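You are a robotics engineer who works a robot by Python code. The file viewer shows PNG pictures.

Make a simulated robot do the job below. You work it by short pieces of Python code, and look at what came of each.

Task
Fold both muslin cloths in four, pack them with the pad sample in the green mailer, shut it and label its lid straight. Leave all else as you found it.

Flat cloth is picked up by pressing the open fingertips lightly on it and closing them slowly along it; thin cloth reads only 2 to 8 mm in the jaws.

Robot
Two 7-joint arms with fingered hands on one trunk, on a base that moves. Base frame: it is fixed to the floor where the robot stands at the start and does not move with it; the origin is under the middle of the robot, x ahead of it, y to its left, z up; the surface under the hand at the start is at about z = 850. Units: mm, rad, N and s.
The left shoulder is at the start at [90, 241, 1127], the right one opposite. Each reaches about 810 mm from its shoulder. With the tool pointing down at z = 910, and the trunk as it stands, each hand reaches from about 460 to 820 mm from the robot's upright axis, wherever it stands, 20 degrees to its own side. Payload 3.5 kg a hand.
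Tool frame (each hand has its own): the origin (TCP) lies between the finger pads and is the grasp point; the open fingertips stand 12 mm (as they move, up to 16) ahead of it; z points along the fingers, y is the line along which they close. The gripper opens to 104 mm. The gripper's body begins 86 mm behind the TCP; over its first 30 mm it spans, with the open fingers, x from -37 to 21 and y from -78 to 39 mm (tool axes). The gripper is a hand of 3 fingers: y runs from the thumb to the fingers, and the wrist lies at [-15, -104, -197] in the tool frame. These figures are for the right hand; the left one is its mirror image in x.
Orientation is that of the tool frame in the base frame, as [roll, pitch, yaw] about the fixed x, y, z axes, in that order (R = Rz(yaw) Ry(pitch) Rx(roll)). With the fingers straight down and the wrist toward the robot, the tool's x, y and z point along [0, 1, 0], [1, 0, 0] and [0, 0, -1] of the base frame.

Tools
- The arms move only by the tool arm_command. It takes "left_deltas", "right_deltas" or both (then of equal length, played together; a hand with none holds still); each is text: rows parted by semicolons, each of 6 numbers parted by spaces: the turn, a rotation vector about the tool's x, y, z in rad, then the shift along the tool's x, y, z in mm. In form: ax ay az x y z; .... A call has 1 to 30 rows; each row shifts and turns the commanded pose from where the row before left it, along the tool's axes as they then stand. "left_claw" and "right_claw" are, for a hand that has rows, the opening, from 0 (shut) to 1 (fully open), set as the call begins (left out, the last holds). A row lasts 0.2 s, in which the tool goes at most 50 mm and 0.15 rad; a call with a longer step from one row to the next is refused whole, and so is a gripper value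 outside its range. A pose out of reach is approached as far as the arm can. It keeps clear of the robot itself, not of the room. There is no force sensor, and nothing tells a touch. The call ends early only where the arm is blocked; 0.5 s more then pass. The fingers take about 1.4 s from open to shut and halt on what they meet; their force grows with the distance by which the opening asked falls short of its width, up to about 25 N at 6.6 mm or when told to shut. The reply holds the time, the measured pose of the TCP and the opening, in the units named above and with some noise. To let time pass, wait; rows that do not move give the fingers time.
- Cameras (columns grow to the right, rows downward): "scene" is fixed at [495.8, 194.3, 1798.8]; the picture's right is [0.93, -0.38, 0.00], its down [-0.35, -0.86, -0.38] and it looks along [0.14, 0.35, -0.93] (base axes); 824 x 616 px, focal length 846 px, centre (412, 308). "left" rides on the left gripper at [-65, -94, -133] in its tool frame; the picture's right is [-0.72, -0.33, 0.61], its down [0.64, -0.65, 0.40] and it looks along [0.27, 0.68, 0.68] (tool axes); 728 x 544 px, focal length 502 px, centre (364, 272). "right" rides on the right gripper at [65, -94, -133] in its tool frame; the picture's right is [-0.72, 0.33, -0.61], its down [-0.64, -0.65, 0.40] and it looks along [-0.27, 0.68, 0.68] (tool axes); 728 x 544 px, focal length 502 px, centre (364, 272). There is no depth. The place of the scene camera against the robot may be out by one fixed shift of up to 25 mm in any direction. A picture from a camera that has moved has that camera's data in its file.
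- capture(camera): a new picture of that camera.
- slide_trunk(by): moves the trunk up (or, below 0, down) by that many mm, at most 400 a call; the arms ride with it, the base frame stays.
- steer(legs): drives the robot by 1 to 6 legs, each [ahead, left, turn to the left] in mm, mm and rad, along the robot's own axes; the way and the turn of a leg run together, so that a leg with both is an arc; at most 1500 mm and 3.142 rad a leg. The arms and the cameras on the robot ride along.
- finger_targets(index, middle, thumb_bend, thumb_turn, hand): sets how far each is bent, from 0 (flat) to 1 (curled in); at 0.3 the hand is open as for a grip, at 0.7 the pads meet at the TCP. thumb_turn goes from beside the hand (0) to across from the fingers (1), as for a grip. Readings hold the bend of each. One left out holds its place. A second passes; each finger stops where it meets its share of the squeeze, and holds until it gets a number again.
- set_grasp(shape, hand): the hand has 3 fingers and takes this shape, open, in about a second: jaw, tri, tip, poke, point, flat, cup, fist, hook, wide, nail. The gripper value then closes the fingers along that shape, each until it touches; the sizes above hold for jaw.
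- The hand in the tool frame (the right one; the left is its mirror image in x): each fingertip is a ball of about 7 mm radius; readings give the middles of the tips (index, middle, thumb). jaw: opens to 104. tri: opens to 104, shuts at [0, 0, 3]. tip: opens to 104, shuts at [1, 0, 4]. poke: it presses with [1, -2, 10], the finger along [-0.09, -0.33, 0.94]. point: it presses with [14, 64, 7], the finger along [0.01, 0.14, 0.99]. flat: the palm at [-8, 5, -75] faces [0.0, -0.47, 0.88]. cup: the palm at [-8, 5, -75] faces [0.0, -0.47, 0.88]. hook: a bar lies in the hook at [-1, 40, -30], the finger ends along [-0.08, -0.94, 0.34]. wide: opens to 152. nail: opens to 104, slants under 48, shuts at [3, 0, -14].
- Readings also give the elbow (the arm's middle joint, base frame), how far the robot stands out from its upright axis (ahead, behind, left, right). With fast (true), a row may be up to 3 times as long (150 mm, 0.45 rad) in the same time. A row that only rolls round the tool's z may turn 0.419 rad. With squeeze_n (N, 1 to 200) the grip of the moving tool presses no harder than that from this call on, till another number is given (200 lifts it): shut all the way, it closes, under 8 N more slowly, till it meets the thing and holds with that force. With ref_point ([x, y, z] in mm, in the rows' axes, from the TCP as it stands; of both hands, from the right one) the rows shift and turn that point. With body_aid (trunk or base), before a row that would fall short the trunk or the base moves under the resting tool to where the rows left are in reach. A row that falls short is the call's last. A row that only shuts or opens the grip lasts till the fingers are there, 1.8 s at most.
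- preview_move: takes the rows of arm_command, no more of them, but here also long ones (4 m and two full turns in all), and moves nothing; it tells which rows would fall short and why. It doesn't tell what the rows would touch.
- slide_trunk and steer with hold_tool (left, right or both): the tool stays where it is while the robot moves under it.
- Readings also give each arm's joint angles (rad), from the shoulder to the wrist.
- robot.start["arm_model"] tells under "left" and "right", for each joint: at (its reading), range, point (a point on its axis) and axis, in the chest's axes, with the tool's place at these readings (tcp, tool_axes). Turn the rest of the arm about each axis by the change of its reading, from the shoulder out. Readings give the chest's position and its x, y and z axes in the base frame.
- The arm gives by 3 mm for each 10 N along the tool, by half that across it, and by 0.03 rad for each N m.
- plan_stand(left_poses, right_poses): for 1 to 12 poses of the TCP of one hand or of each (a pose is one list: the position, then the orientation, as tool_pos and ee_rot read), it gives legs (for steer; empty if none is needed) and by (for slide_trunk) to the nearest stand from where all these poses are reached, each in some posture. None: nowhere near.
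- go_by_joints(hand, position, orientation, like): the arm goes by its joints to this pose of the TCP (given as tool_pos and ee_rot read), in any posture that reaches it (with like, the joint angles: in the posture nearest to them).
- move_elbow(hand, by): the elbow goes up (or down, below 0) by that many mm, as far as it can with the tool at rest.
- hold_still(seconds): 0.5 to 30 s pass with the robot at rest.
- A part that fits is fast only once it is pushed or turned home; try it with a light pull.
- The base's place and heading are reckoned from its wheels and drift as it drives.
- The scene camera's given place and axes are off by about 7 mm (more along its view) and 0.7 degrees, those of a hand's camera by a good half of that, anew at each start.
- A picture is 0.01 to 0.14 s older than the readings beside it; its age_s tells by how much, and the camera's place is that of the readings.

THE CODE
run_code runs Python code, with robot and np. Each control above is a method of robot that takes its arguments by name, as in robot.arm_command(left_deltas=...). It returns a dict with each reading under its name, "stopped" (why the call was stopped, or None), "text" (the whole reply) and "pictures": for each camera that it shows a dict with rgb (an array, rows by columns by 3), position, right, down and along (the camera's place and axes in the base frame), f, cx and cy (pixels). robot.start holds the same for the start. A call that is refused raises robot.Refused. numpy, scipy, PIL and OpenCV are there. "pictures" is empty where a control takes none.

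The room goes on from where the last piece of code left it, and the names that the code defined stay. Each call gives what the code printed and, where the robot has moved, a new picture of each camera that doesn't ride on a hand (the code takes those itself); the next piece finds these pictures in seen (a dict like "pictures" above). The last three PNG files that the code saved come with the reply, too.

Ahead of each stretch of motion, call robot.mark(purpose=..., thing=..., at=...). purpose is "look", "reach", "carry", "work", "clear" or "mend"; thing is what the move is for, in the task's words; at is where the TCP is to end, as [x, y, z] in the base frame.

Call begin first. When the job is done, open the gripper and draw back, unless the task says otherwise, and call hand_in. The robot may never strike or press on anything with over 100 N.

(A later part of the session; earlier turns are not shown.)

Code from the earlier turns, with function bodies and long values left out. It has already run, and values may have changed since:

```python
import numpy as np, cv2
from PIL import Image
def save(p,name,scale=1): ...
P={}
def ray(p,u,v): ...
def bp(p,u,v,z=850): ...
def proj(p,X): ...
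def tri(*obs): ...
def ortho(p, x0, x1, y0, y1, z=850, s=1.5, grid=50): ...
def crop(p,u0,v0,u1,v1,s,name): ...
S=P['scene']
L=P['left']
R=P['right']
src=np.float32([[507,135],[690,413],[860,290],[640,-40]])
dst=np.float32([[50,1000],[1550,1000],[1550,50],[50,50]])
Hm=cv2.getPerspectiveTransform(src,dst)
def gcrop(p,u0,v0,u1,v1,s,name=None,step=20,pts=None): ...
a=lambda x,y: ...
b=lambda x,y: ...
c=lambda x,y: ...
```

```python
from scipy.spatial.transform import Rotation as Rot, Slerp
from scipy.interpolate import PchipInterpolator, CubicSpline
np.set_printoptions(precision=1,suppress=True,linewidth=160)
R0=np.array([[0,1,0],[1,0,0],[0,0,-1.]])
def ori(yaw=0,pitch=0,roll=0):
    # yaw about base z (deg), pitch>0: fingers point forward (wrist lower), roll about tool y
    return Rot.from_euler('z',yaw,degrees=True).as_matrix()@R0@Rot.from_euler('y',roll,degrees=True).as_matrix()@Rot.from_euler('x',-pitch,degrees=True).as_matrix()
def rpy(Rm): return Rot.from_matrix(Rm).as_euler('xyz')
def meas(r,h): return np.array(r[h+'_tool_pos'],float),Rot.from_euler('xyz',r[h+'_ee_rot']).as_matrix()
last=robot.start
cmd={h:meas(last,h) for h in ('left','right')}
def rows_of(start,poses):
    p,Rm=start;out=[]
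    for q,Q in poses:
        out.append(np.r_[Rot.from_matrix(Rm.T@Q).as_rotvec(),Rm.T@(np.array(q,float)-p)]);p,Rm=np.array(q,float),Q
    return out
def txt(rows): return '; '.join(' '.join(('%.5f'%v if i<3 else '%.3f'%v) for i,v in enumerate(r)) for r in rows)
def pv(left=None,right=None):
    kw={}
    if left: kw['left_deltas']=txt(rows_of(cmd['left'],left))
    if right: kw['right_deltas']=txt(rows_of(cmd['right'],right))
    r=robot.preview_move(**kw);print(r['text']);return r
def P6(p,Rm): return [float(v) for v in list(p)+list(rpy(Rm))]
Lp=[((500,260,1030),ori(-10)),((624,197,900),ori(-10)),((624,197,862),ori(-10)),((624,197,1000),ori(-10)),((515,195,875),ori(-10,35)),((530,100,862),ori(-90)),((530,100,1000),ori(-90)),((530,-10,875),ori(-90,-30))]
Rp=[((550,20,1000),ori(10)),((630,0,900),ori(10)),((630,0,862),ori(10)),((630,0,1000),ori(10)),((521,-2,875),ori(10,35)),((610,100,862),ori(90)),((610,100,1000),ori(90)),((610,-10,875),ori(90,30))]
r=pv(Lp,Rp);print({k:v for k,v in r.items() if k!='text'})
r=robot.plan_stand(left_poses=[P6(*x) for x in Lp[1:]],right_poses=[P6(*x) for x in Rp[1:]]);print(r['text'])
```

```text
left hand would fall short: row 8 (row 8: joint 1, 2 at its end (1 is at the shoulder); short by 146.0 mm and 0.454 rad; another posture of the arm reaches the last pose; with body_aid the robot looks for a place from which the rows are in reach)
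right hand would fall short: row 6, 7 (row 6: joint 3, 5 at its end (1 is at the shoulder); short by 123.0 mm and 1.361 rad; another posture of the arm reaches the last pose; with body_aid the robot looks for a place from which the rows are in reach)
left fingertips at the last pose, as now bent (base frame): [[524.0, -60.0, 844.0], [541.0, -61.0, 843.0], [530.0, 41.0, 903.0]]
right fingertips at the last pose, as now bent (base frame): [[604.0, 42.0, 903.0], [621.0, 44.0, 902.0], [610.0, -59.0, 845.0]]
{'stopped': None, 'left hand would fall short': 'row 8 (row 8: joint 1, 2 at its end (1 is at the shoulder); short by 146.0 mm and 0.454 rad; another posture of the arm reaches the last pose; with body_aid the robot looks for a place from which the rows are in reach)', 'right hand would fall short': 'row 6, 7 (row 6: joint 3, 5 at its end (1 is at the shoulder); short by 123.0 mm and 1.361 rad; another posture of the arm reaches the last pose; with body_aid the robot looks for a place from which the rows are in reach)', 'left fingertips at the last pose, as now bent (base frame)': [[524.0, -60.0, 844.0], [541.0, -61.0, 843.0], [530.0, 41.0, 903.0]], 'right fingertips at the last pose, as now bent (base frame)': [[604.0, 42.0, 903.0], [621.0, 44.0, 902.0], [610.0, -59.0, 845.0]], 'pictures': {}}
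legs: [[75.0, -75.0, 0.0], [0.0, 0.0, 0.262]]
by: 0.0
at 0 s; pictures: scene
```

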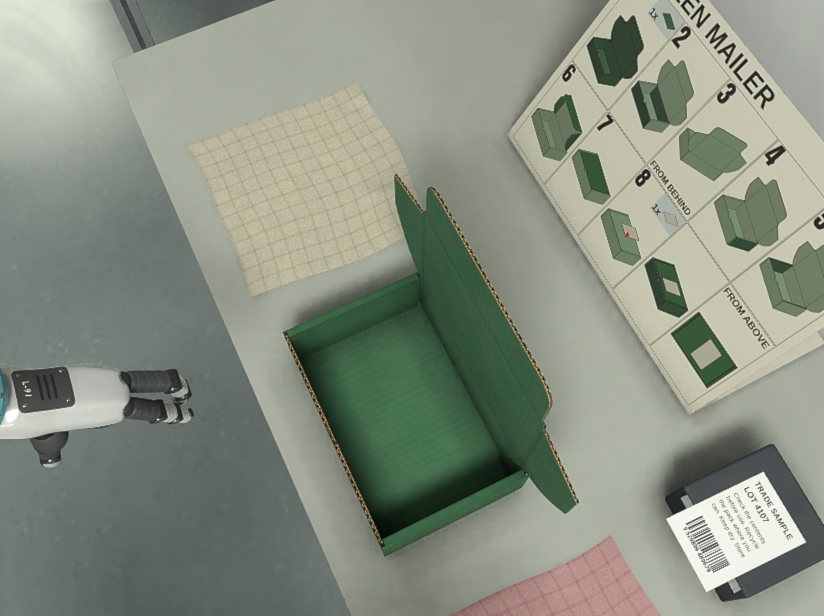

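```python
AM=robot.start['arm_model']
def rotm(a,t):
    K=np.array([[0,-a[2],a[1]],[a[2],0,-a[0]],[-a[1],a[0],0]]);return np.eye(3)+np.sin(t)*K+(1-np.cos(t))*K@K
MD={h:dict(at=np.array(m['at']),rng=np.array(m['range']),pt=np.array(m['point']),ax=np.array(m['axis'])/np.linalg.norm(m['axis'],axis=1)[:,None],tcp=np.array(m['tcp']),R=Rot.from_matrix(np.array(m['tool_axes']).T).as_matrix()) for h,m in AM.items()}
def chest(r): return np.array(r['chest position'],float),Rot.from_matrix(np.array(r['chest axes']).T).as_matrix()
def fk(h,q,ch):
    m=MD[h];Rm=ch[1].copy();t=ch[0].copy();pts=[];axs=[]
    for i in range(7):
        pts.append(Rm@m['pt'][i]+t);axs.append(Rm@m['ax'][i])
        Ri=rotm(m['ax'][i],q[i]-m['at'][i]);t=Rm@(m['pt'][i]-Ri@m['pt'][i])+t;Rm=Rm@Ri
    return Rm@m['tcp']+t,Rm@m['R'],np.array(pts),np.array(axs)
ch0=chest(robot.start)
for h in MD:
    p,Rm,pts,axs=fk(h,np.array(robot.start[h+'_joint angles']),ch0);print(h,p,robot.start[h+'_tool_pos'],pts[3],robot.start[h+'_elbow'],pts[5],Rm.T@(pts[5]-p))
def ik(h,p,Rm,ch,q0,it=60,center=0.0):
    m=MD[h];q=np.array(q0,float);lo,hi=m['rng'].T
    for k in range(it):
        P_,R_,pts,axs=fk(h,q,ch)
        e=np.r_[(np.array(p)-P_)/300,Rot.from_matrix(Rm@R_.T).as_rotvec()]
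        if np.linalg.norm(e)<1e-3 and (center==0 or k>10):break
        J=np.vstack([np.cross(axs,P_-pts).T/300,axs.T])
        free=np.ones(7,bool)
        for _ in range(3):
            Jf=J*free;Ji=Jf.T@np.linalg.inv(Jf@Jf.T+1e-4*np.eye(6));dq=Ji@e
            if center: 
                u=(q-(lo+hi)/2)/((hi-lo)/2);dq+=(np.eye(7)-Ji@Jf)@(-center*u**5)*free
            bad=((q+dq>hi)&(q>=hi-1e-6))|((q+dq<lo)&(q<=lo+1e-6))
            if not bad.any():break
            free&=~bad
        n=np.abs(dq).max()
        if n>.3:dq*=.3/n
        q=np.clip(q+dq,lo,hi)
    return q,np.linalg.norm(e),pts
def chat(bx,by,hd=0,dz=0):
    Z=rotm(np.array([0,0,1.]),np.radians(hd));return Z@np.array([70,0,1131.+dz])+[bx,by,0],Z@ch0[1]
rng=np.random.default_rng(0)
def postures(h,p,Rm,ch,n=30):
    m=MD[h];lo,hi=m['rng'].T;out=[]
    for i in range(n):
        q,e,pts=ik(h,p,Rm,ch,lo+(hi-lo)*rng.random(7),it=80,center=.3)
        if e<5e-3:
            mg=np.minimum(q-lo,hi-q).min()
            if not any(np.abs(q-o[1]).max()<.5 for o in out): out.append((mg,q,pts[3]))
    out.sort(key=lambda o:-o[0]);return out
np.set_printoptions(precision=2)
ch=chat(80,100)
for h,pp in (('left',Lp),('right',Rp)):
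    for p,Rm in pp[2:]:
        print(h,p)
        for o in postures(h,p,Rm,ch,20)[:3]: print('   ',round(o[0],2),o[1],o[2].round())
```

```text
left [ 324.4  464.7 1060.9] [324.3, 466.7, 1061.4] [  71.4  524.8 1025.3] [71.5, 525.8, 1024.5] [ 220.   479.9 1258.2] [  15.1 -104.4 -197.3]
right [ 465.9   82.4 1072.6] [466.0, 82.8, 1071.5] [ 381.9 -202.2 1198.7] [382.0, -201.6, 1198.9] [ 361.2   67.7 1269.7] [ -15.1 -104.5 -197.2]
left (624, 197, 862)
    0.58 [ 1.86  0.58 -1.92  1.93  0.87 -1.09  1.44] [ 437.  483. 1143.]
    0.58 [ 1.44  0.61 -1.41  1.93  0.73 -1.36  1.16] [ 421.  490. 1047.]
    0.44 [ 1.42  0.61 -1.37  1.93 -2.43  1.38 -2.  ] [ 419.  489. 1041.]
left (624, 197, 1000)
    0.58 [ 2.21  0.59 -1.87  1.93  1.28 -1.15  1.27] [ 414.  485. 1234.]
    0.58 [ 2.26  0.57 -1.93  1.93 -1.84  1.11 -1.85] [ 411.  482. 1245.]
    0.5 [ 1.77  0.6  -1.34  1.93 -2.07  1.51 -2.02] [ 434.  488. 1135.]
left (515, 195, 875)
    0.0 [ 0.88  0.74 -1.46  2.51 -0.47 -1.55  1.35] [325. 522. 940.]
    0.0 [ 0.65  0.7  -1.24  2.51  2.64  1.46 -1.96] [287. 513. 908.]
    0.0 [ 0.01  0.24 -0.6   2.51 -0.47 -1.09  0.48] [139. 397. 831.]
left (530, 100, 862)
    0.71 [ 1.79  0.49 -1.82  1.8   1.77 -0.72 -0.39] [ 449.  459. 1126.]
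    0.5 [ 1.01  0.3  -0.83  1.8   1.19 -1.51 -0.46] [397. 410. 940.]
    0.29 [ 1.09  0.36 -0.93  1.8  -1.88  1.41  2.71] [407. 426. 959.]
left (530, 100, 1000)
    0.65 [ 1.58  0.43 -1.1   1.8   1.64 -1.36 -0.24] [ 452.  444. 1087.]
    0.2 [ 1.98  0.51 -1.61  1.8  -1.17  0.98  2.8 ] [ 440.  464. 1186.]
    0.11 [ 1.37  0.29 -0.81  1.8  -1.69  1.62  2.89] [ 449.  408. 1031.]
left (530, -10, 875)
    0.18 [ 1.7  -0.22 -1.58  1.14  1.53 -1.43 -0.22] [ 457.  247. 1106.]
right (630, 0, 862)
    0.6 [ 1.86  0.58 -1.91  1.91  0.88 -1.08  1.42] [ 436. -284. 1142.]
    0.54 [ 1.95  0.55 -2.03  1.91 -2.24  1.01 -1.66] [ 438. -276. 1164.]
    0.45 [ 1.43  0.61 -1.39  1.91 -2.41  1.36 -2.01] [ 420. -290. 1045.]
right (630, 0, 1000)
    0.6 [ 2.18  0.6  -1.84  1.91  1.27 -1.17  1.24] [ 415. -287. 1227.]
    0.6 [ 1.91  0.62 -1.51  1.91 -2.    1.39 -1.99] [ 429. -292. 1166.]
    0.48 [ 1.74  0.6  -1.3   1.91  1.05 -1.53  1.08] [ 435. -287. 1127.]
right (521, -2, 875)
    0.0 [ 0.27  0.53 -0.82  2.51  2.66  1.25 -2.3 ] [ 208. -275.  858.]
    0.0 [-0.19 -0.16 -0.35  2.51 -0.23 -0.91 -0.09] [ 84. -82. 842.]
    0.0 [ 0.34  0.58 -0.89  2.51 -0.49 -1.29  0.92] [ 224. -287.  868.]
right (610, 100, 862)
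    0.49 [ 1.12  0.17 -0.74  1.4   1.19 -1.52 -0.72] [ 422. -172.  963.]
    0.47 [ 1.11  0.16 -0.73  1.4  -1.96  1.53  2.42] [ 422. -170.  961.]
    0.22 [ 2.09  0.19 -2.35  1.4  -0.3   0.57  1.93] [ 460. -179. 1204.]
right (610, 100, 1000)
    0.55 [ 1.57  0.29 -1.02  1.4   1.61 -1.46 -0.52] [ 463. -203. 1084.]
    0.43 [ 1.81  0.37 -1.4   1.4  -1.23  1.21  2.57] [ 460. -224. 1144.]
right (610, -10, 875)
    0.62 [ 1.72  0.77 -1.95  1.42 -0.15  0.84  1.36] [ 404. -331. 1105.]
    0.56 [ 1.22  0.76 -1.14  1.42  2.3  -1.03 -1.35] [ 378. -329. 1014.]
    0.52 [ 0.84  0.41 -0.33  1.42  1.66 -1.49 -1.15] [ 360. -252.  920.]
at 0 s; pictures: none, as the robot has not moved
```

```python
from scipy.interpolate import CubicHermiteSpline
def path(start,keys,ease=True):
    # keys: [(row_index,pos,R)], returns a pose for each row 1..n
    ts=[0]+[k[0] for k in keys];V=[np.r_[start[0],0,0,0]]
    Rm=start[1];Rs=[Rm]+[k[2] for k in keys]
    pos=np.array([start[0]]+[k[1] for k in keys],float)
    # orientation by quaternion components
    Q=[Rot.from_matrix(x).as_quat() for x in Rs]
    for i in range(1,len(Q)):
        if Q[i]@Q[i-1]<0:Q[i]=-Q[i]
    V=np.c_[pos,np.array(Q)];ts=np.array(ts,float)
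    D=PchipInterpolator(ts,V).derivative()(ts)
    if ease: D[0]=0.3*(V[1]-V[0])/(ts[1]-ts[0]);D[-1]=0.2*(V[-1]-V[-2])/(ts[-1]-ts[-2])
    f=CubicHermiteSpline(ts,V,D)
    return [(v[:3],Rot.from_quat(v[3:]).as_matrix()) for v in f(np.arange(1,int(ts[-1])+1))]
def sh(poses,d,hd=0):
    Z=rotm(np.array([0,0,1.]),-np.radians(hd))
    return [(Z@(np.array(p,float)-[d[0],d[1],0]),Z@Rm) for p,Rm in poses]
for base in [(0,0),(20,100),(30,60)]:
  for yr in (90,65):
    Lp=[((500,260,1030),ori(-10)),((624,197,900),ori(-10)),((624,197,862),ori(-10)),((624,197,1000),ori(-10)),((525,195,875),ori(-10,30)),((520,190,930),ori(-20,10)),((530,130,920),ori(-60)),((540,100,900),ori(-90)),((540,100,862),ori(-90)),((540,140,1000),ori(-90)),((540,90,920),ori(-90,-15)),((540,40,875),ori(-90,-25))]
    Rp=[((550,20,1000),ori(10)),((630,0,900),ori(10)),((630,0,862),ori(10)),((630,0,1000),ori(10)),((531,-2,875),ori(10,30)),((530,0,930),ori(20,10)),((590,60,920),ori(50)),((620,100,900),ori(yr)),((620,100,862),ori(yr)),((620,140,1000),ori(yr)),((620,90,920),ori(yr,15)),((620,40,875),ori(yr,25))]
    print(base,yr);
    kw=dict(left_deltas=txt(rows_of(cmd['left'],sh(Lp,base))),right_deltas=txt(rows_of(cmd['right'],sh(Rp,base))))
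    print('\n'.join(l for l in robot.preview_move(**kw)['text'].split('\n') if 'fingertips' not in l))
```

```text
(0, 0) 90
left hand would fall short: row 9, 11, 12 (row 9: joint 1, 2 at its end (1 is at the shoulder); short by 37.0 mm and 0.0 rad; the last pose is in reach with the trunk moved by 50.0 mm; with body_aid the robot looks for a place from which the rows are in reach)
right hand would fall short: row 8, 9, 10, 11, 12 (row 8: joint 7 at its end (1 is at the shoulder); short by 46.0 mm and 0.593 rad; another posture of the arm reaches the last pose; with body_aid the robot looks for a place from which the rows are in reach)
(0, 0) 65
left hand would fall short: row 9, 11, 12 (row 9: joint 1, 2 at its end (1 is at the shoulder); short by 39.0 mm and 0.0 rad; the last pose is in reach with the trunk moved by 50.0 mm; with body_aid the robot looks for a place from which the rows are in reach)
right hand would fall short: row 8, 9, 10, 11, 12 (row 8: joint 7 at its end (1 is at the shoulder); short by 35.0 mm and 0.175 rad; another posture of the arm reaches the last pose; with body_aid the robot looks for a place from which the rows are in reach)
(20, 100) 90
left hand would fall short: row 2, 3, 4, 5, 7, 8, 9, 10, 11, 12 (row 2: joint 1, 2 at its end (1 is at the shoulder); short by 35.0 mm and 0.0 rad; another posture of the arm reaches the last pose; with body_aid the robot looks for a place from which the rows are in reach)
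right hand would fall short: row 5, 6, 8, 9, 10, 11, 12 (row 5: joint 5 at its end (1 is at the shoulder); short by 37.0 mm and 0.122 rad; another posture of the arm reaches the last pose; with body_aid the robot looks for a place from which the rows are in reach)
(20, 100) 65
left hand would fall short: row 2, 3, 4, 5, 7, 8, 9, 10, 11, 12 (row 2: joint 1, 2 at its end (1 is at the shoulder); short by 35.0 mm and 0.0 rad; another posture of the arm reaches the last pose; with body_aid the robot looks for a place from which the rows are in reach)
right hand would fall short: row 5, 6, 8, 9, 10, 11, 12 (row 5: joint 5 at its end (1 is at the shoulder); short by 37.0 mm and 0.122 rad; another posture of the arm reaches the last pose; with body_aid the robot looks for a place from which the rows are in reach)
(30, 60) 90
left hand would fall short: row 8, 9, 10, 11, 12 (row 8: joint 1, 2 at its end (1 is at the shoulder); short by 15.0 mm and 0.192 rad; another posture of the arm reaches the last pose; with body_aid the robot looks for a place from which the rows are in reach)
right hand would fall short: row 5, 8, 9, 10, 11, 12 (row 5: joint 3, 5 at its end (1 is at the shoulder); short by 7.0 mm and 0.017 rad; another posture of the arm reaches the last pose; with body_aid the robot looks for a place from which the rows are in reach)
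(30, 60) 65
left hand would fall short: row 8, 9, 10, 11, 12 (row 8: joint 1, 2 at its end (1 is at the shoulder); short by 15.0 mm and 0.192 rad; another posture of the arm reaches the last pose; with body_aid the robot looks for a place from which the rows are in reach)
right hand would fall short: row 5, 8, 9, 10, 11, 12 (row 5: joint 3, 5 at its end (1 is at the shoulder); short by 7.0 mm and 0.017 rad; another posture of the arm reaches the last pose; with body_aid the robot looks for a place from which the rows are in reach)
at 0 s; pictures: scene
```

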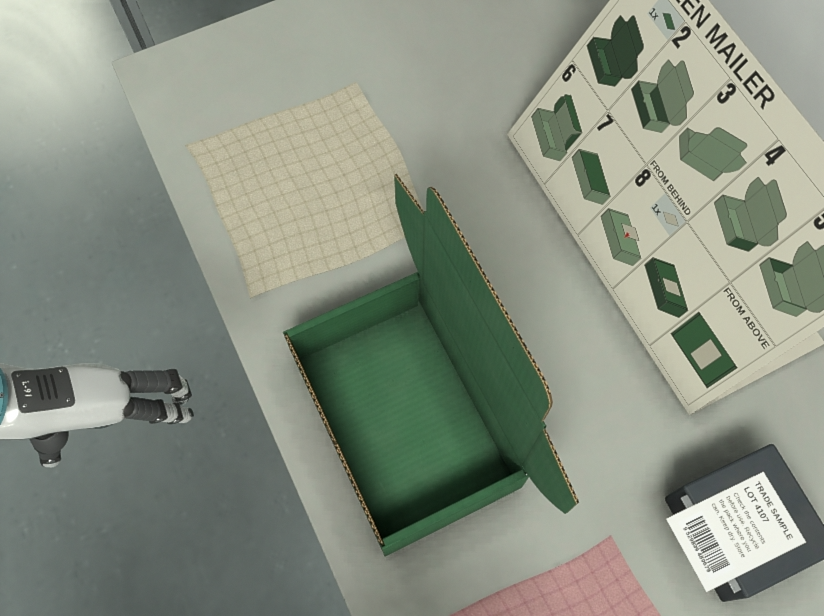

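```python
def sim(h,q,poses,ch,center=0.0,verbose=True,start=None):
    q=np.array(q,float);p0,Rr=fk(h,q,ch)[:2];lo,hi=MD[h]['rng'].T;worst=9
    for p,Rm in poses:
        n=int(max(np.linalg.norm(np.array(p)-p0)/25,Rot.from_matrix(Rr.T@Rm).magnitude()/.1))+1
        sl=Slerp([0,1],Rot.from_matrix([Rr,Rm]))
        for k in range(1,n+1):
            q,e,pts=ik(h,p0+(np.array(p)-p0)*k/n,sl(k/n).as_matrix(),ch,q,it=15,center=center)
            worst=min(worst,np.minimum(q-lo,hi-q).min())
        p0,Rr=np.array(p,float),Rm
        if verbose: print('  ',np.array(p).round(),q,'e=%.3f'%e,'elbow',pts[3].round(),'wrist',pts[5].round())
    return q,worst
qL=np.array(last['left_joint angles']);qR=np.array(last['right_joint angles'])
print('left');sim('left',qL,Lp,chat(0,0))
print('right');sim('right',qR,Rp,chat(0,0))
print('left c');sim('left',qL,Lp,chat(20,100),center=.1)
print('right c');sim('right',qR,Rp,chat(20,100),center=.1)
```

```text
left
   [ 500  260 1030] [-0.41  2.1   0.79  2.14  1.49 -0.97  0.9 ] e=0.000 elbow [ 204.  491. 1255.] wrist [ 400.  293. 1227.]
   [624 197 900] [-0.93  2.54  0.81  1.65  1.28 -0.64  1.09] e=0.000 elbow [ 334.  394. 1220.] wrist [ 524.  230. 1097.]
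   [624 197 862] [-1.02  2.55  0.8   1.63  1.16 -0.6   1.18] e=0.000 elbow [ 343.  390. 1200.] wrist [ 524.  230. 1059.]
   [ 624  197 1000] [-0.75  2.52  0.88  1.63  1.58 -0.79  0.85] e=0.000 elbow [ 310.  398. 1263.] wrist [ 524.  230. 1197.]
   [525 195 875] [-1.15  2.22  0.74  2.32 -0.16 -1.12  2.02] e=0.000 elbow [ 288.  468. 1150.] wrist [341. 243. 994.]
   [520 190 930] [-0.63  2.34  0.57  2.23  0.67 -0.61  1.58] e=0.000 elbow [ 268.  447. 1259.] wrist [ 396.  251. 1106.]
   [530 130 920] [-0.87  2.45  0.85  1.82  2.04 -0.49 -0.24] e=0.000 elbow [ 315.  415. 1229.] wrist [ 491.  228. 1117.]
   [540 100 900] [-1.15  2.57  1.12  1.48  2.37 -0.85 -1.04] e=0.001 elbow [ 353.  383. 1174.] wrist [ 555.  205. 1097.]
   [540 100 862] [-1.15  2.57  1.01  1.52  2.44 -0.72 -1.12] e=0.037 elbow [ 353.  384. 1171.] wrist [ 545.  212. 1062.]
   [ 540  140 1000] [-0.94  2.49  1.12  1.46  2.48 -1.06 -1.05] e=0.000 elbow [ 326.  404. 1223.] wrist [ 555.  244. 1197.]
   [540  90 920] [-1.15  2.57  1.29  1.6   1.99 -1.04 -0.67] e=0.103 elbow [ 353.  382. 1178.] wrist [ 530.  169. 1139.]
   [540  40 875] [-1.15  2.57  1.23  1.76  1.8  -0.96 -0.47] e=0.315 elbow [ 353.  382. 1177.] wrist [ 494.  149. 1112.]
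right
   [ 550   20 1000] [ 1.81  0.23 -1.4   1.67 -2.12  1.54 -1.91] e=0.000 elbow [ 389. -281. 1146.] wrist [ 450.  -13. 1197.]
   [630   0 900] [ 1.65  0.21 -1.5   1.36 -2.25  1.25 -2.08] e=0.000 elbow [ 389. -275. 1094.] wrist [ 530.  -33. 1097.]
   [630   0 862] [ 1.59  0.2  -1.53  1.34 -2.3   1.19 -2.06] e=0.000 elbow [ 386. -273. 1075.] wrist [ 530.  -33. 1059.]
   [ 630    0 1000] [ 1.81  0.19 -1.4   1.33 -2.1   1.38 -2.17] e=0.000 elbow [ 390. -270. 1146.] wrist [ 530.  -33. 1197.]
   [531  -2 875] [ 2.01  0.12 -2.3   2.06 -2.86  1.42 -0.85] e=0.000 elbow [ 387. -254. 1181.] wrist [347. -50. 994.]
   [530   0 930] [ 2.3   0.23 -2.23  1.99 -2.29  0.84 -1.3 ] e=0.000 elbow [ 355. -286. 1265.] wrist [ 406.  -61. 1106.]
   [590  60 920] [ 2.12  0.08 -2.16  1.33 -1.24  0.52 -2.85] e=0.000 elbow [ 379. -240. 1217.] wrist [ 534.  -30. 1117.]
   [620 100 900] [ 1.83  0.26 -1.71  1.08 -1.64  0.79 -3.  ] e=0.689 elbow [ 385. -282. 1178.] wrist [ 600. -112. 1123.]
   [620 100 862] [ 1.78  0.29 -1.71  1.08 -1.7   0.76 -3.  ] e=0.727 elbow [ 387. -288. 1162.] wrist [ 602. -122. 1095.]
   [ 620  140 1000] [ 1.96  0.18 -1.71  0.95 -1.43  0.91 -3.  ] e=0.742 elbow [ 391. -266. 1147.] wrist [ 609.  -96. 1191.]
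   [620  90 920] [ 1.79  0.34 -1.74  1.3  -1.7   0.51 -3.  ] e=0.339 elbow [ 383. -298. 1173.] wrist [ 563. -100. 1090.]
   [620  40 875] [ 1.93  0.46 -2.17  1.42 -1.57 -0.01 -3.  ] e=0.404 elbow [ 363. -371. 1115.] wrist [ 552. -182. 1032.]
left c
   [ 500  260 1030] [-0.51  2.37  0.96  2.22  1.43 -1.01  1.28] e=0.000 elbow [ 274.  534. 1293.] wrist [ 400.  293. 1227.]
   [624 197 900] [-1.15  2.57  1.19  1.76  1.06 -0.94  1.25] e=0.070 elbow [ 373.  482. 1176.] wrist [ 513.  252. 1100.]
   [624 197 862] [-1.15  2.57  1.07  1.78  0.98 -0.84  1.35] e=0.106 elbow [ 373.  484. 1173.] wrist [ 508.  262. 1067.]
   [ 624  197 1000] [-1.15  2.57  1.5   1.71  1.21 -1.21  1.05] e=0.037 elbow [ 372.  481. 1184.] wrist [ 517.  242. 1195.]
   [525 195 875] [-1.15  2.57  0.81  2.35  0.02 -1.37  2.14] e=0.058 elbow [ 372.  487. 1166.] wrist [ 346.  260. 1005.]
   [520 190 930] [-0.88  2.53  0.95  2.26  0.73 -0.94  1.69] e=0.000 elbow [ 347.  495. 1235.] wrist [ 396.  251. 1106.]
   [530 130 920] [-1.15  2.57  1.26  1.86  1.52 -0.7   0.29] e=0.019 elbow [ 373.  482. 1178.] wrist [ 488.  234. 1117.]
   [540 100 900] [-1.15  2.57  1.19  1.74  2.12 -0.65 -0.69] e=0.176 elbow [ 373.  482. 1176.] wrist [ 518.  254. 1103.]
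   [540 100 862] [-1.15  2.57  1.09  1.76  2.14 -0.55 -0.74] e=0.211 elbow [ 373.  483. 1173.] wrist [ 512.  262. 1072.]
   [ 540  140 1000] [-1.15  2.57  1.47  1.6   2.13 -1.02 -0.65] e=0.052 elbow [ 372.  481. 1184.] wrist [ 543.  259. 1195.]
   [540  90 920] [-1.15  2.57  1.33  1.8   1.87 -0.89 -0.43] e=0.300 elbow [ 373.  481. 1179.] wrist [ 502.  236. 1139.]
   [540  40 875] [-1.15  2.57  1.26  1.9   1.71 -0.85 -0.29] e=0.532 elbow [ 373.  482. 1178.] wrist [ 479.  230. 1117.]
right c
   [ 550   20 1000] [ 2.09  0.57 -1.71  1.97 -1.93  1.29 -1.84] e=0.000 elbow [ 366. -280. 1209.] wrist [ 450.  -13. 1197.]
   [630   0 900] [ 1.84  0.53 -1.77  1.66 -2.11  1.07 -2.  ] e=0.000 elbow [ 384. -268. 1141.] wrist [ 530.  -33. 1097.]
   [630   0 862] [ 1.77  0.52 -1.79  1.64 -2.19  1.03 -1.96] e=0.000 elbow [ 386. -265. 1120.] wrist [ 530.  -33. 1059.]
   [ 630    0 1000] [ 2.01  0.53 -1.68  1.63 -1.9   1.2  -2.12] e=0.000 elbow [ 377. -268. 1190.] wrist [ 530.  -33. 1197.]
   [531  -2 875] [ 2.24  0.15 -2.57  2.3  -2.86  1.39 -0.6 ] e=0.085 elbow [ 388. -171. 1243.] wrist [ 348.  -24. 1008.]
   [530   0 930] [ 2.05  0.74 -1.96  2.23 -2.39  1.03 -1.68] e=0.000 elbow [ 345. -323. 1183.] wrist [ 406.  -61. 1106.]
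   [590  60 920] [ 1.88  0.51 -1.75  1.63 -1.68  0.81 -2.82] e=0.000 elbow [ 385. -264. 1152.] wrist [ 534.  -30. 1117.]
   [620 100 900] [ 1.88  0.64 -1.74  1.45 -1.68  0.81 -3.  ] e=0.697 elbow [ 367. -286. 1191.] wrist [ 582. -118. 1127.]
   [620 100 862] [ 1.79  0.59 -1.74  1.46 -1.75  0.77 -3.  ] e=0.588 elbow [ 378. -274. 1172.] wrist [ 579.  -97. 1090.]
   [ 620  140 1000] [ 2.05  0.51 -1.8   1.36 -1.4   0.85 -3.  ] e=0.632 elbow [ 384. -266. 1157.] wrist [ 590.  -80. 1198.]
   [620  90 920] [ 2.04  0.61 -2.08  1.6  -1.56  0.31 -3.  ] e=0.355 elbow [ 364. -304. 1139.] wrist [ 548.  -98. 1095.]
   [620  40 875] [ 2.02  0.49 -2.41  1.5  -2.33 -0.35 -2.23] e=0.000 elbow [ 381. -267. 1176.] wrist [ 558. -128. 1010.]
at 0 s; pictures: none, as the robot has not moved
```

```python
def jpath(h,q0,q1,ch,n=10):
    for k in range(n+1):
        q=q0+(q1-q0)*k/n;p,Rm,pts,_=fk(h,q,ch);print('  ',p.round(),'z',Rm[:,2],'y',Rm[:,1],'elbow',pts[3].round(),'wrist',pts[5].round())
for base in [(0,0),(0,80)]:
    ch=chat(*base);print(base)
    q1,e,pts=ik('left',(560,215,1030),ori(-5),ch,[1.8,.4,-1.5,1.9,1.2,-1.3,1.1]);print(q1,e)
    jpath('left',qL,q1,ch)
    Lp=[((624,202,900),ori(-5)),((624,202,862),ori(-5)),((624,202,1000),ori(-5)),((535,195,875),ori(-5,30)),((530,190,930),ori(-20,10)),((580,130,920),ori(-60,0,10)),((625,100,900),ori(-90,0,12)),((625,100,862),ori(-90,0,12)),((625,110,1000),ori(-90,0,12)),((625,70,920),ori(-90,-15,12)),((625,20,875),ori(-90,-25,12))]
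    Rp=[((630,0,900),ori(5)),((630,0,862),ori(5)),((630,0,1000),ori(5)),((541,-2,875),ori(5,30)),((530,0,930),ori(20,10)),((540,60,920),ori(55,0,-20)),((545,100,900),ori(90,0,-30)),((545,100,862),ori(90,0,-30)),((545,110,1000),ori(90,0,-30)),((545,70,920),ori(90,15,-30)),((545,20,875),ori(90,25,-30))]
    print('left');sim('left',q1,Lp,ch,center=.05)
    print('right');sim('right',qR,Rp,ch,center=.05)
```

```text
[ 324.  465. 1061.] z [-0. -0. -1.] y [ 1. -0. -0.] elbow [  71.  525. 1025.] wrist [ 219.  480. 1258.]
   [ 359.  440. 1049.] z [ 0.01 -0.11 -0.99] y [ 1.   -0.02  0.01] elbow [  98.  521. 1013.] wrist [ 253.  479. 1242.]
   [ 393.  409. 1042.] z [ 0.   -0.2  -0.98] y [ 1.   -0.05  0.02] elbow [ 127.  516. 1007.] wrist [ 289.  468. 1230.]
   [ 425.  373. 1038.] z [-0.01 -0.26 -0.97] y [ 1.   -0.09  0.01] elbow [ 158.  510. 1007.] wrist [ 324.  448. 1224.]
   [ 453.  335. 1038.] z [-0.03 -0.29 -0.96] y [ 0.99 -0.13  0.01] elbow [ 189.  503. 1013.] wrist [ 357.  420. 1221.]
   [ 477.  296. 1039.] z [-0.05 -0.3  -0.95] y [ 0.99 -0.16  0.  ] elbow [ 218.  495. 1026.] wrist [ 385.  386. 1222.]
   [ 497.  261. 1039.] z [-0.06 -0.28 -0.96] y [ 0.98 -0.18 -0.01] elbow [ 245.  488. 1045.] wrist [ 409.  349. 1225.]
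   [ 513.  232. 1038.] z [-0.06 -0.23 -0.97] y [ 0.98 -0.19 -0.02] elbow [ 267.  480. 1070.] wrist [ 426.  313. 1228.]
   [ 528.  213. 1035.] z [-0.06 -0.17 -0.98] y [ 0.98 -0.18 -0.02] elbow [ 283.  472. 1099.] wrist [ 439.  280. 1229.]
   [ 543.  207. 1032.] z [-0.03 -0.09 -1.  ] y [ 0.99 -0.14 -0.02] elbow [ 293.  465. 1131.] wrist [ 449.  254. 1229.]
   [ 560.  215. 1030.] z [ 0. -0. -1.] y [ 1.   -0.09  0.  ] elbow [ 296.  459. 1165.] wrist [ 457.  239. 1227.]
left
   [624 202 900] [ 1.65  0.76 -1.51  1.67  0.98 -1.14  0.93] e=0.000 elbow [ 327.  427. 1102.] wrist [ 521.  226. 1097.]
   [624 202 862] [ 1.56  0.75 -1.5   1.64  0.9  -1.09  0.95] e=0.000 elbow [ 325.  425. 1081.] wrist [ 521.  226. 1059.]
   [ 624  202 1000] [ 1.79  0.74 -1.37  1.64  1.13 -1.34  0.83] e=0.000 elbow [ 331.  423. 1138.] wrist [ 521.  226. 1197.]
   [535 195 875] [ 1.2   1.02 -1.47  2.3  -0.08 -1.19  1.51] e=0.000 elbow [ 244.  483. 1033.] wrist [348. 226. 994.]
   [530 190 930] [ 1.53  1.05 -1.37  2.19  0.85 -1.07  0.92] e=0.000 elbow [ 260.  489. 1092.] wrist [ 406.  251. 1106.]
   [580 130 920] [ 1.6   0.74 -1.38  1.72  1.36 -1.01 -0.12] e=0.000 elbow [ 329.  422. 1093.] wrist [ 511.  211. 1117.]
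   [625 100 900] [ 1.53  0.48 -1.24  1.2   1.71 -1.15 -1.03] e=0.000 elbow [ 364.  355. 1070.] wrist [ 599.  204. 1096.]
   [625 100 862] [ 1.45  0.46 -1.23  1.17  1.67 -1.11 -1.08] e=0.000 elbow [ 361.  351. 1049.] wrist [ 599.  204. 1058.]
   [ 625  110 1000] [ 1.67  0.47 -1.13  1.18  1.72 -1.35 -0.97] e=0.000 elbow [ 371.  353. 1112.] wrist [ 599.  214. 1196.]
   [625  70 920] [ 1.65  0.3  -1.32  1.14  1.5  -1.3  -0.8 ] e=0.000 elbow [ 385.  302. 1100.] wrist [ 595.  120. 1136.]
   [625  20 875] [ 1.64  0.04 -1.44  0.91  1.37 -1.3  -0.73] e=0.000 elbow [ 390.  224. 1094.] wrist [ 593.   31. 1096.]
right
   [630   0 900] [ 1.87  0.17 -1.82  1.35 -2.05  1.11 -1.86] e=0.000 elbow [ 391. -263. 1150.] wrist [ 527.  -24. 1097.]
   [630   0 862] [ 1.8   0.15 -1.85  1.33 -2.12  1.06 -1.82] e=0.000 elbow [ 392. -259. 1128.] wrist [ 527.  -24. 1059.]
   [ 630    0 1000] [ 2.02  0.17 -1.72  1.32 -1.89  1.23 -1.99] e=0.000 elbow [ 383. -264. 1199.] wrist [ 527.  -24. 1197.]
   [541  -2 875] [ 1.88  0.16 -2.16  2.   -2.85  1.51 -0.98] e=0.000 elbow [ 391. -265. 1146.] wrist [354. -34. 994.]
   [530   0 930] [ 2.04  0.37 -1.94  1.99 -2.32  1.07 -1.55] e=0.000 elbow [ 372. -324. 1196.] wrist [ 406.  -61. 1106.]
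   [540  60 920] [ 2.03  0.14 -1.92  1.71 -2.09  0.91 -2.37] e=0.000 elbow [ 384. -256. 1196.] wrist [ 436.    5. 1110.]
   [545 100 900] [ 2.13  0.05 -2.19  1.62 -2.03  0.33 -2.83] e=0.000 elbow [ 378. -232. 1220.] wrist [ 459.   -5. 1078.]
   [545 100 862] [ 2.04  0.03 -2.21  1.59 -2.23  0.33 -2.68] e=0.000 elbow [ 385. -227. 1193.] wrist [ 459.   -5. 1040.]
   [ 545  110 1000] [ 2.66 -0.25 -2.56  1.59 -2.25 -0.17 -2.05] e=0.000 elbow [ 288. -149. 1337.] wrist [ 459.    5. 1178.]
   [545  70 920] [ 2.09  0.29 -2.19  1.72 -2.48  0.05 -2.56] e=0.000 elbow [ 375. -304. 1206.] wrist [ 476.  -82. 1069.]
   [545  20 875] [ 1.85  0.52 -2.11  1.69 -2.62 -0.17 -2.73] e=0.000 elbow [ 364. -368. 1134.] wrist [ 491. -158.  999.]
(0, 80)
[ 1.95  0.68 -1.46  1.88  1.19 -1.45  1.12] 1.9164697433784378e-05
   [ 324.  545. 1061.] z [-0. -0. -1.] y [ 1. -0. -0.] elbow [  71.  605. 1025.] wrist [ 219.  560. 1258.]
   [ 358.  520. 1044.] z [ 0.   -0.14 -0.99] y [ 1. -0.  0.] elbow [  97.  599. 1007.] wrist [ 253.  562. 1237.]
   [ 394.  485. 1033.] z [-0.01 -0.26 -0.97] y [ 1.   -0.02 -0.  ] elbow [129. 590. 995.] wrist [ 291.  552. 1220.]
   [ 428.  443. 1028.] z [-0.03 -0.34 -0.94] y [ 1.   -0.05 -0.01] elbow [165. 580. 990.] wrist [ 331.  530. 1210.]
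   [ 459.  395. 1029.] z [-0.06 -0.39 -0.92] y [ 0.99 -0.1  -0.03] elbow [202. 569. 994.] wrist [ 368.  496. 1207.]
   [ 483.  346. 1032.] z [-0.09 -0.4  -0.91] y [ 0.99 -0.14 -0.04] elbow [ 238.  556. 1007.] wrist [ 400.  453. 1210.]
   [ 501.  298. 1036.] z [-0.12 -0.37 -0.92] y [ 0.98 -0.18 -0.05] elbow [ 271.  542. 1028.] wrist [ 424.  404. 1217.]
   [ 515.  256. 1037.] z [-0.13 -0.32 -0.94] y [ 0.98 -0.2  -0.06] elbow [ 299.  528. 1057.] wrist [ 440.  353. 1224.]
   [ 527.  226. 1035.] z [-0.11 -0.23 -0.97] y [ 0.98 -0.19 -0.07] elbow [ 321.  513. 1092.] wrist [ 448.  305. 1229.]
   [ 541.  211. 1031.] z [-0.07 -0.12 -0.99] y [ 0.99 -0.15 -0.05] elbow [ 334.  500. 1133.] wrist [ 453.  266. 1230.]
   [ 560.  215. 1030.] z [-0.  0. -1.] y [ 1.   -0.09 -0.  ] elbow [ 338.  487. 1176.] wrist [ 457.  239. 1227.]
left
   [624 202 900] [ 1.69  0.55 -1.56  1.61  0.94 -1.2   1.09] e=0.000 elbow [ 360.  455. 1106.] wrist [ 521.  226. 1097.]
   [624 202 862] [ 1.6   0.55 -1.56  1.59  0.86 -1.16  1.1 ] e=0.000 elbow [ 359.  453. 1083.] wrist [ 521.  226. 1059.]
   [ 624  202 1000] [ 1.82  0.54 -1.42  1.59  1.09 -1.38  0.98] e=0.000 elbow [ 362.  451. 1147.] wrist [ 521.  226. 1197.]
   [535 195 875] [ 1.34  0.74 -1.62  2.24 -0.07 -1.42  1.58] e=0.000 elbow [ 310.  502. 1025.] wrist [348. 226. 994.]
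   [530 190 930] [ 1.58  0.8  -1.43  2.16  0.75 -1.22  1.11] e=0.000 elbow [ 318.  516. 1088.] wrist [ 406.  251. 1106.]
   [580 130 920] [ 1.65  0.53 -1.44  1.65  1.26 -1.01  0.06] e=0.000 elbow [ 363.  448. 1098.] wrist [ 511.  211. 1117.]
   [625 100 900] [ 1.56  0.29 -1.28  1.11  1.65 -1.1  -0.93] e=0.000 elbow [ 382.  380. 1073.] wrist [ 599.  204. 1096.]
   [625 100 862] [ 1.48  0.28 -1.27  1.08  1.61 -1.06 -0.97] e=0.000 elbow [ 378.  376. 1052.] wrist [ 599.  204. 1058.]
   [ 625  110 1000] [ 1.7   0.28 -1.16  1.1   1.66 -1.3  -0.87] e=0.000 elbow [ 387.  379. 1117.] wrist [ 599.  214. 1196.]
   [625  70 920] [ 1.68  0.06 -1.35  0.94  1.47 -1.27 -0.76] e=0.000 elbow [ 392.  311. 1107.] wrist [ 595.  120. 1136.]
   [625  20 875] [ 1.68 -0.37 -1.41  0.33  1.4  -1.26 -0.91] e=0.000 elbow [ 360.  186. 1107.] wrist [ 593.   31. 1096.]
right
   [630   0 900] [ 1.87  0.41 -1.81  1.53 -2.08  1.08 -1.92] e=0.000 elbow [ 377. -254. 1149.] wrist [ 527.  -24. 1097.]
   [630   0 862] [ 1.79  0.4  -1.83  1.5  -2.16  1.04 -1.88] e=0.000 elbow [ 379. -251. 1127.] wrist [ 527.  -24. 1059.]
   [ 630    0 1000] [ 2.02  0.41 -1.7   1.5  -1.9   1.22 -2.05] e=0.000 elbow [ 369. -255. 1195.] wrist [ 527.  -24. 1197.]
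   [541  -2 875] [ 2.2   0.12 -2.57  2.17 -2.86  1.36 -0.57] e=0.004 elbow [ 374. -181. 1230.] wrist [354. -32. 994.]
   [530   0 930] [ 2.16  0.6  -2.1   2.13 -2.36  0.93 -1.58] e=0.000 elbow [ 338. -310. 1214.] wrist [ 406.  -61. 1106.]
   [540  60 920] [ 2.05  0.4  -1.95  1.9  -2.13  0.88 -2.42] e=0.000 elbow [ 370. -253. 1196.] wrist [ 436.    5. 1110.]
   [545 100 900] [ 2.18  0.27 -2.26  1.81 -2.14  0.28 -2.82] e=0.000 elbow [ 368. -221. 1230.] wrist [ 459.   -5. 1078.]
   [545 100 862] [ 2.07  0.27 -2.25  1.78 -2.34  0.3  -2.7 ] e=0.000 elbow [ 378. -221. 1198.] wrist [ 459.   -5. 1040.]
   [ 545  110 1000] [ 2.66  0.01 -2.56  1.79 -2.29 -0.13 -2.22] e=0.000 elbow [ 297. -147. 1348.] wrist [ 459.    5. 1178.]
   [545  70 920] [ 2.17  0.49 -2.3   1.83 -2.52 -0.06 -2.61] e=0.000 elbow [ 351. -284. 1217.] wrist [ 476.  -82. 1069.]
   [545  20 875] [ 1.94  0.69 -2.25  1.73 -2.67 -0.34 -2.73] e=0.000 elbow [ 336. -335. 1151.] wrist [ 491. -158.  999.]
at 0 s; pictures: none, as the robot has not moved
```

```python
ch=chat(0,0)
def dev(h,q0,q1,ch):
    ps=np.array([fk(h,q0+(q1-q0)*k/30,ch)[0] for k in range(31)]);a_,b_=ps[0],ps[-1];u=(b_-a_)/np.linalg.norm(b_-a_)
    t=np.clip((ps-a_)@u,0,np.linalg.norm(b_-a_));return np.linalg.norm(ps-a_-np.outer(t,u),axis=1).max(),min(a_[2],b_[2])-ps[:,2].min()
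for tgt in [(600,-10,980),(600,-40,1000),(620,0,940),(560,-60,1020)]:
  for q0 in ([1.6,.3,-1.4,1.5,1.0,-1.3,1.1],[1.9,.2,-1.9,1.5,1.0,-1.1,1.3],[2.2,.1,-2.2,1.5,1.2,-.9,1.3]):
    q1,e,pts=ik('right',tgt,ori(5),ch,q0);print(tgt,q1,'dev,sink',np.round(dev('right',qR,q1,ch)))
q1,e,pts=ik('right',(600,-10,980),ori(5),ch,[1.9,.2,-1.9,1.5,1.0,-1.1,1.3]);jpath('right',qR,q1,ch)
```

```text
(600, -10, 980) [ 1.76  0.25 -1.4   1.52  0.96 -1.48  1.16] dev,sink [256.   0.]
(600, -10, 980) [ 2.04  0.25 -1.77  1.52  1.22 -1.23  1.3 ] dev,sink [221.   0.]
(600, -10, 980) [ 2.27  0.16 -2.09  1.52  1.44 -0.98  1.36] dev,sink [203.   0.]
(600, -40, 1000) [ 1.79  0.34 -1.37  1.58  1.01 -1.5   1.12] dev,sink [258.   0.]
(600, -40, 1000) [ 2.08  0.34 -1.76  1.58  1.26 -1.23  1.25] dev,sink [217.   0.]
(600, -40, 1000) [ 2.32  0.25 -2.09  1.58  1.47 -0.98  1.31] dev,sink [194.   0.]
(620, 0, 940) [ 1.7   0.2  -1.44  1.41  0.91 -1.39  1.14] dev,sink [242.   0.]
(620, 0, 940) [ 1.96  0.19 -1.81  1.41  1.16 -1.16  1.28] dev,sink [211.   0.]
(620, 0, 940) [ 2.16  0.1  -2.12  1.41  1.39 -0.93  1.36] dev,sink [198.   0.]
(560, -60, 1020) [ 1.82  0.44 -1.34  1.78  1.06 -1.59  1.19] dev,sink [265.   0.]
(560, -60, 1020) [ 2.15  0.44 -1.74  1.78  1.28 -1.3   1.32] dev,sink [222.   0.]
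(560, -60, 1020) [ 2.41  0.36 -2.08  1.78  1.46 -1.02  1.38] dev,sink [197.   0.]
   [ 465.   83. 1073.] z [ 0. -0. -1.] y [ 1. -0.  0.] elbow [ 381. -202. 1199.] wrist [ 361.   68. 1270.]
   [ 412.  138. 1053.] z [-0.32  0.32 -0.89] y [ 0.94 -0.03 -0.35] elbow [ 382. -210. 1199.] wrist [ 375.   63. 1260.]
   [ 362.  186. 1070.] z [-0.54  0.62 -0.57] y [ 0.69 -0.05 -0.72] elbow [ 383. -218. 1200.] wrist [ 389.   57. 1251.]
   [ 342.  224. 1116.] z [-0.51  0.85 -0.14] y [ 0.25 -0.01 -0.97] elbow [ 383. -227. 1200.] wrist [ 404.   49. 1241.]
   [ 365.  249. 1170.] z [-0.19  0.96  0.21] y [-0.28  0.15 -0.95] elbow [ 383. -235. 1201.] wrist [ 418.   41. 1232.]
   [ 427.  254. 1206.] z [0.27 0.91 0.3 ] y [-0.67  0.41 -0.63] elbow [ 383. -244. 1201.] wrist [ 432.   31. 1223.]
   [ 508.  235. 1207.] z [0.68 0.72 0.11] y [-0.71  0.69 -0.12] elbow [ 383. -252. 1201.] wrist [ 446.   20. 1213.]
   [ 583.  192. 1172.] z [ 0.85  0.45 -0.27] y [-0.37  0.87  0.33] elbow [ 383. -261. 1202.] wrist [ 459.    8. 1204.]
   [ 629.  130. 1110.] z [ 0.73  0.2  -0.66] y [0.22 0.83 0.5 ] elbow [ 382. -270. 1202.] wrist [ 472.   -5. 1195.]
   [ 634.   60. 1039.] z [ 0.39  0.05 -0.92] y [0.76 0.55 0.35] elbow [ 381. -278. 1202.] wrist [ 485.  -19. 1186.]
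   [600. -10. 980.] z [ 0. -0. -1.] y [1.   0.09 0.  ] elbow [ 379. -287. 1202.] wrist [ 497.  -34. 1177.]
at 0 s; pictures: none, as the robot has not moved
```

```python
def upd(r,show=True):
    global last
    last=r
    if show:
        print('t',r['time_s'],'stopped',r['stopped'],'base',r['robot x, y, heading'],'chest',r['chest position'])
        for h in ('left','right'):
            p,Rm=meas(r,h);print(h,p,'err',(p-cmd[h][0]).round(1),'rot err',np.degrees(Rot.from_matrix(Rm@cmd[h][1].T).as_rotvec()).round(1),'w',r[h+'_gripper_width'],'q',np.array(r[h+'_joint angles']),'elb',r[h+'_elbow'])
    return r
def gbj(h,p,Rm,like):
    r=robot.go_by_joints(hand=h,position=[float(v) for v in p],orientation=[float(v) for v in rpy(Rm)],like=[float(v) for v in like])
    cmd[h]=(np.array(p,float),Rm);return upd(r)
def cap(c):
    return robot.capture(camera=c)['pictures'][c]
tR=(620,-5,945)
q1,e,pts=ik('right',tR,ori(5),ch,[2.22,.1,-2.2,1.45,1.45,-.88,1.36]);print(q1,dev('right',qR,q1,ch))
robot.mark(purpose='reach',thing='pink muslin cloth',at=list(tR))
r=gbj('right',tR,ori(5),q1)
print(r['text'])
```

```text
[ 2.22  0.09 -2.19  1.42  1.45 -0.87  1.36] (np.float64(195.66714609679588), np.float64(0.0))
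t 4.5 stopped None base [1.4, -0.2, 0.005] chest [70.8, -0.4, 1128.6]
left [ 324.4  466.8 1061.5] err [0.1 0.1 0.1] rot err [-0.  -0.   0.1] w 103.6 q [-0.09  1.14  1.24  2.25  1.53 -1.93  0.28] elb [70.4, 525.4, 1025.9]
right [620.   -4.4 944.6] err [ 0.   0.6 -0.4] rot err [-0.1  0.1 -0.2] w 103.5 q [ 2.18  0.12 -2.11  1.42  1.4  -0.94  1.35] elb [375.3, -250.4, 1232.8]
time_s: 4.5
left_tool_pos: [324.4, 466.8, 1061.5]
left_ee_rot: [3.141, -0.001, 1.571]
left_gripper_width: 103.6
left_shape: jaw
left_bend: [0.3, 0.3, 0.3, 0.97]
left_fingertips: [[-5.9, 57.3, 3.0], [10.8, 59.8, 4.0], [-0.2, -59.3, 2.8]]
left_joint angles: [-0.089, 1.14, 1.237, 2.246, 1.531, -1.927, 0.283]
left_elbow: [70.4, 525.4, 1025.9]
right_tool_pos: [620.0, -4.4, 944.6]
right_ee_rot: [-3.14, 0.001, 1.654]
right_gripper_width: 103.5
right_shape: jaw
right_bend: [0.3, 0.3, 0.3, 0.97]
right_fingertips: [[5.7, 58.1, 3.2], [-11.1, 59.7, 4.1], [0.6, -59.4, 2.2]]
right_joint angles: [2.176, 0.117, -2.11, 1.421, 1.4, -0.939, 1.351]
right_elbow: [375.3, -250.4, 1232.8]
trunk travel left (down, up): [-225.0, 529.0]
robot x, y, heading: [1.4, -0.2, 0.005]
stands out: [698.0, 240.0, 588.0, 322.0]
chest position: [70.8, -0.4, 1128.6]
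chest axes: [[0.9804, 0.0, -0.1969], [0.0, 1.0, -0.0001], [0.1969, 0.0001, 0.9804]]
at 5 s; pictures: scene
```

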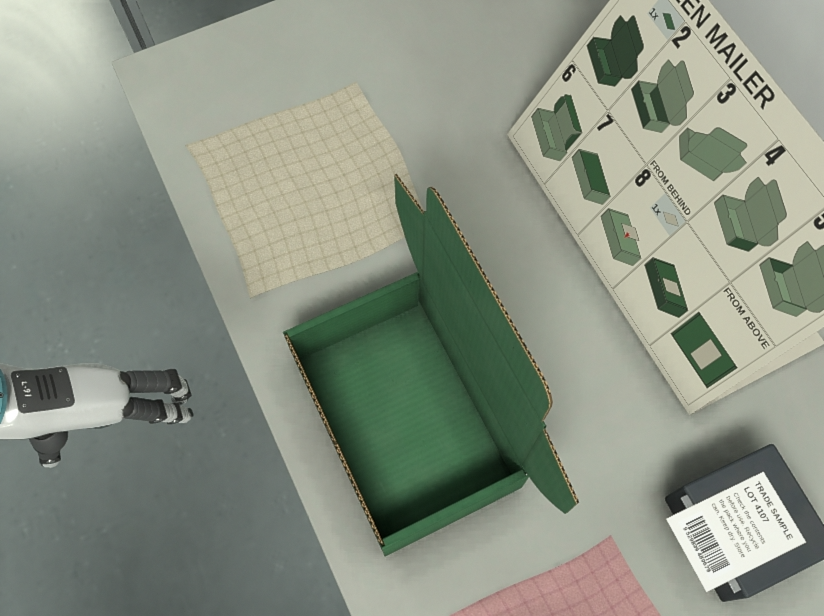

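```python
ch=chest(last)
tL=(565,212,1000)
q1,e,pts=ik('left',tL,ori(-5),ch,[1.8,.8,-1.5,1.9,1.2,-1.3,1.0]);print(q1)
jpath('left',np.array(last['left_joint angles']),q1,ch,5)
robot.mark(purpose='reach',thing='pink muslin cloth',at=list(tL))
r=gbj('left',tL,ori(-5),q1)
R1=cap('right');L1=cap('left')
save(R1,'r.png',1.5);save(L1,'l.png',1.5)
Image.fromarray(np.hstack([ortho(L1,450,850,-100,350,s=1.6),ortho(R1,450,850,-100,350,s=1.6)])).save('o.png')
```

```text
[ 1.88  0.9  -1.47  1.93  1.18 -1.35  0.97]
   [ 324.  465. 1060.] z [-0. -0. -1.] y [ 1. -0. -0.] elbow [  71.  526. 1025.] wrist [ 220.  481. 1257.]
   [ 395.  410. 1036.] z [ 0.   -0.2  -0.98] y [ 1.   -0.04  0.01] elbow [ 125.  516. 1005.] wrist [ 291.  468. 1226.]
   [ 457.  335. 1027.] z [-0.03 -0.3  -0.96] y [ 0.99 -0.1   0.  ] elbow [ 186.  503. 1009.] wrist [ 360.  419. 1211.]
   [ 501.  260. 1023.] z [-0.06 -0.28 -0.96] y [ 0.99 -0.16 -0.02] elbow [ 242.  487. 1037.] wrist [ 413.  347. 1209.]
   [ 533.  210. 1012.] z [-0.06 -0.18 -0.98] y [ 0.99 -0.16 -0.03] elbow [ 282.  472. 1087.] wrist [ 444.  277. 1206.]
   [ 565.  212. 1000.] z [ 0.  0. -1.] y [ 1.   -0.09  0.  ] elbow [ 299.  458. 1151.] wrist [ 462.  236. 1197.]
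t 9.1 stopped None base [1.4, -0.2, 0.005] chest [70.6, -0.6, 1130.1]
left [564.7 212.2 999.9] err [-0.3  0.2 -0.1] rot err [-0.2  0.1 -0.2] w 103.6 q [ 1.83  0.9  -1.41  1.93  1.16 -1.36  0.96] elb [298.8, 457.0, 1142.6]
right [619.7  -4.2 944.3] err [-0.3  0.8 -0.7] rot err [-0.   0.1 -0.1] w 103.5 q [ 2.17  0.12 -2.11  1.42  1.4  -0.94  1.35] elb [373.2, -251.9, 1231.5]
at 9 s; pictures: scene, r.png, l.png, o.png
```

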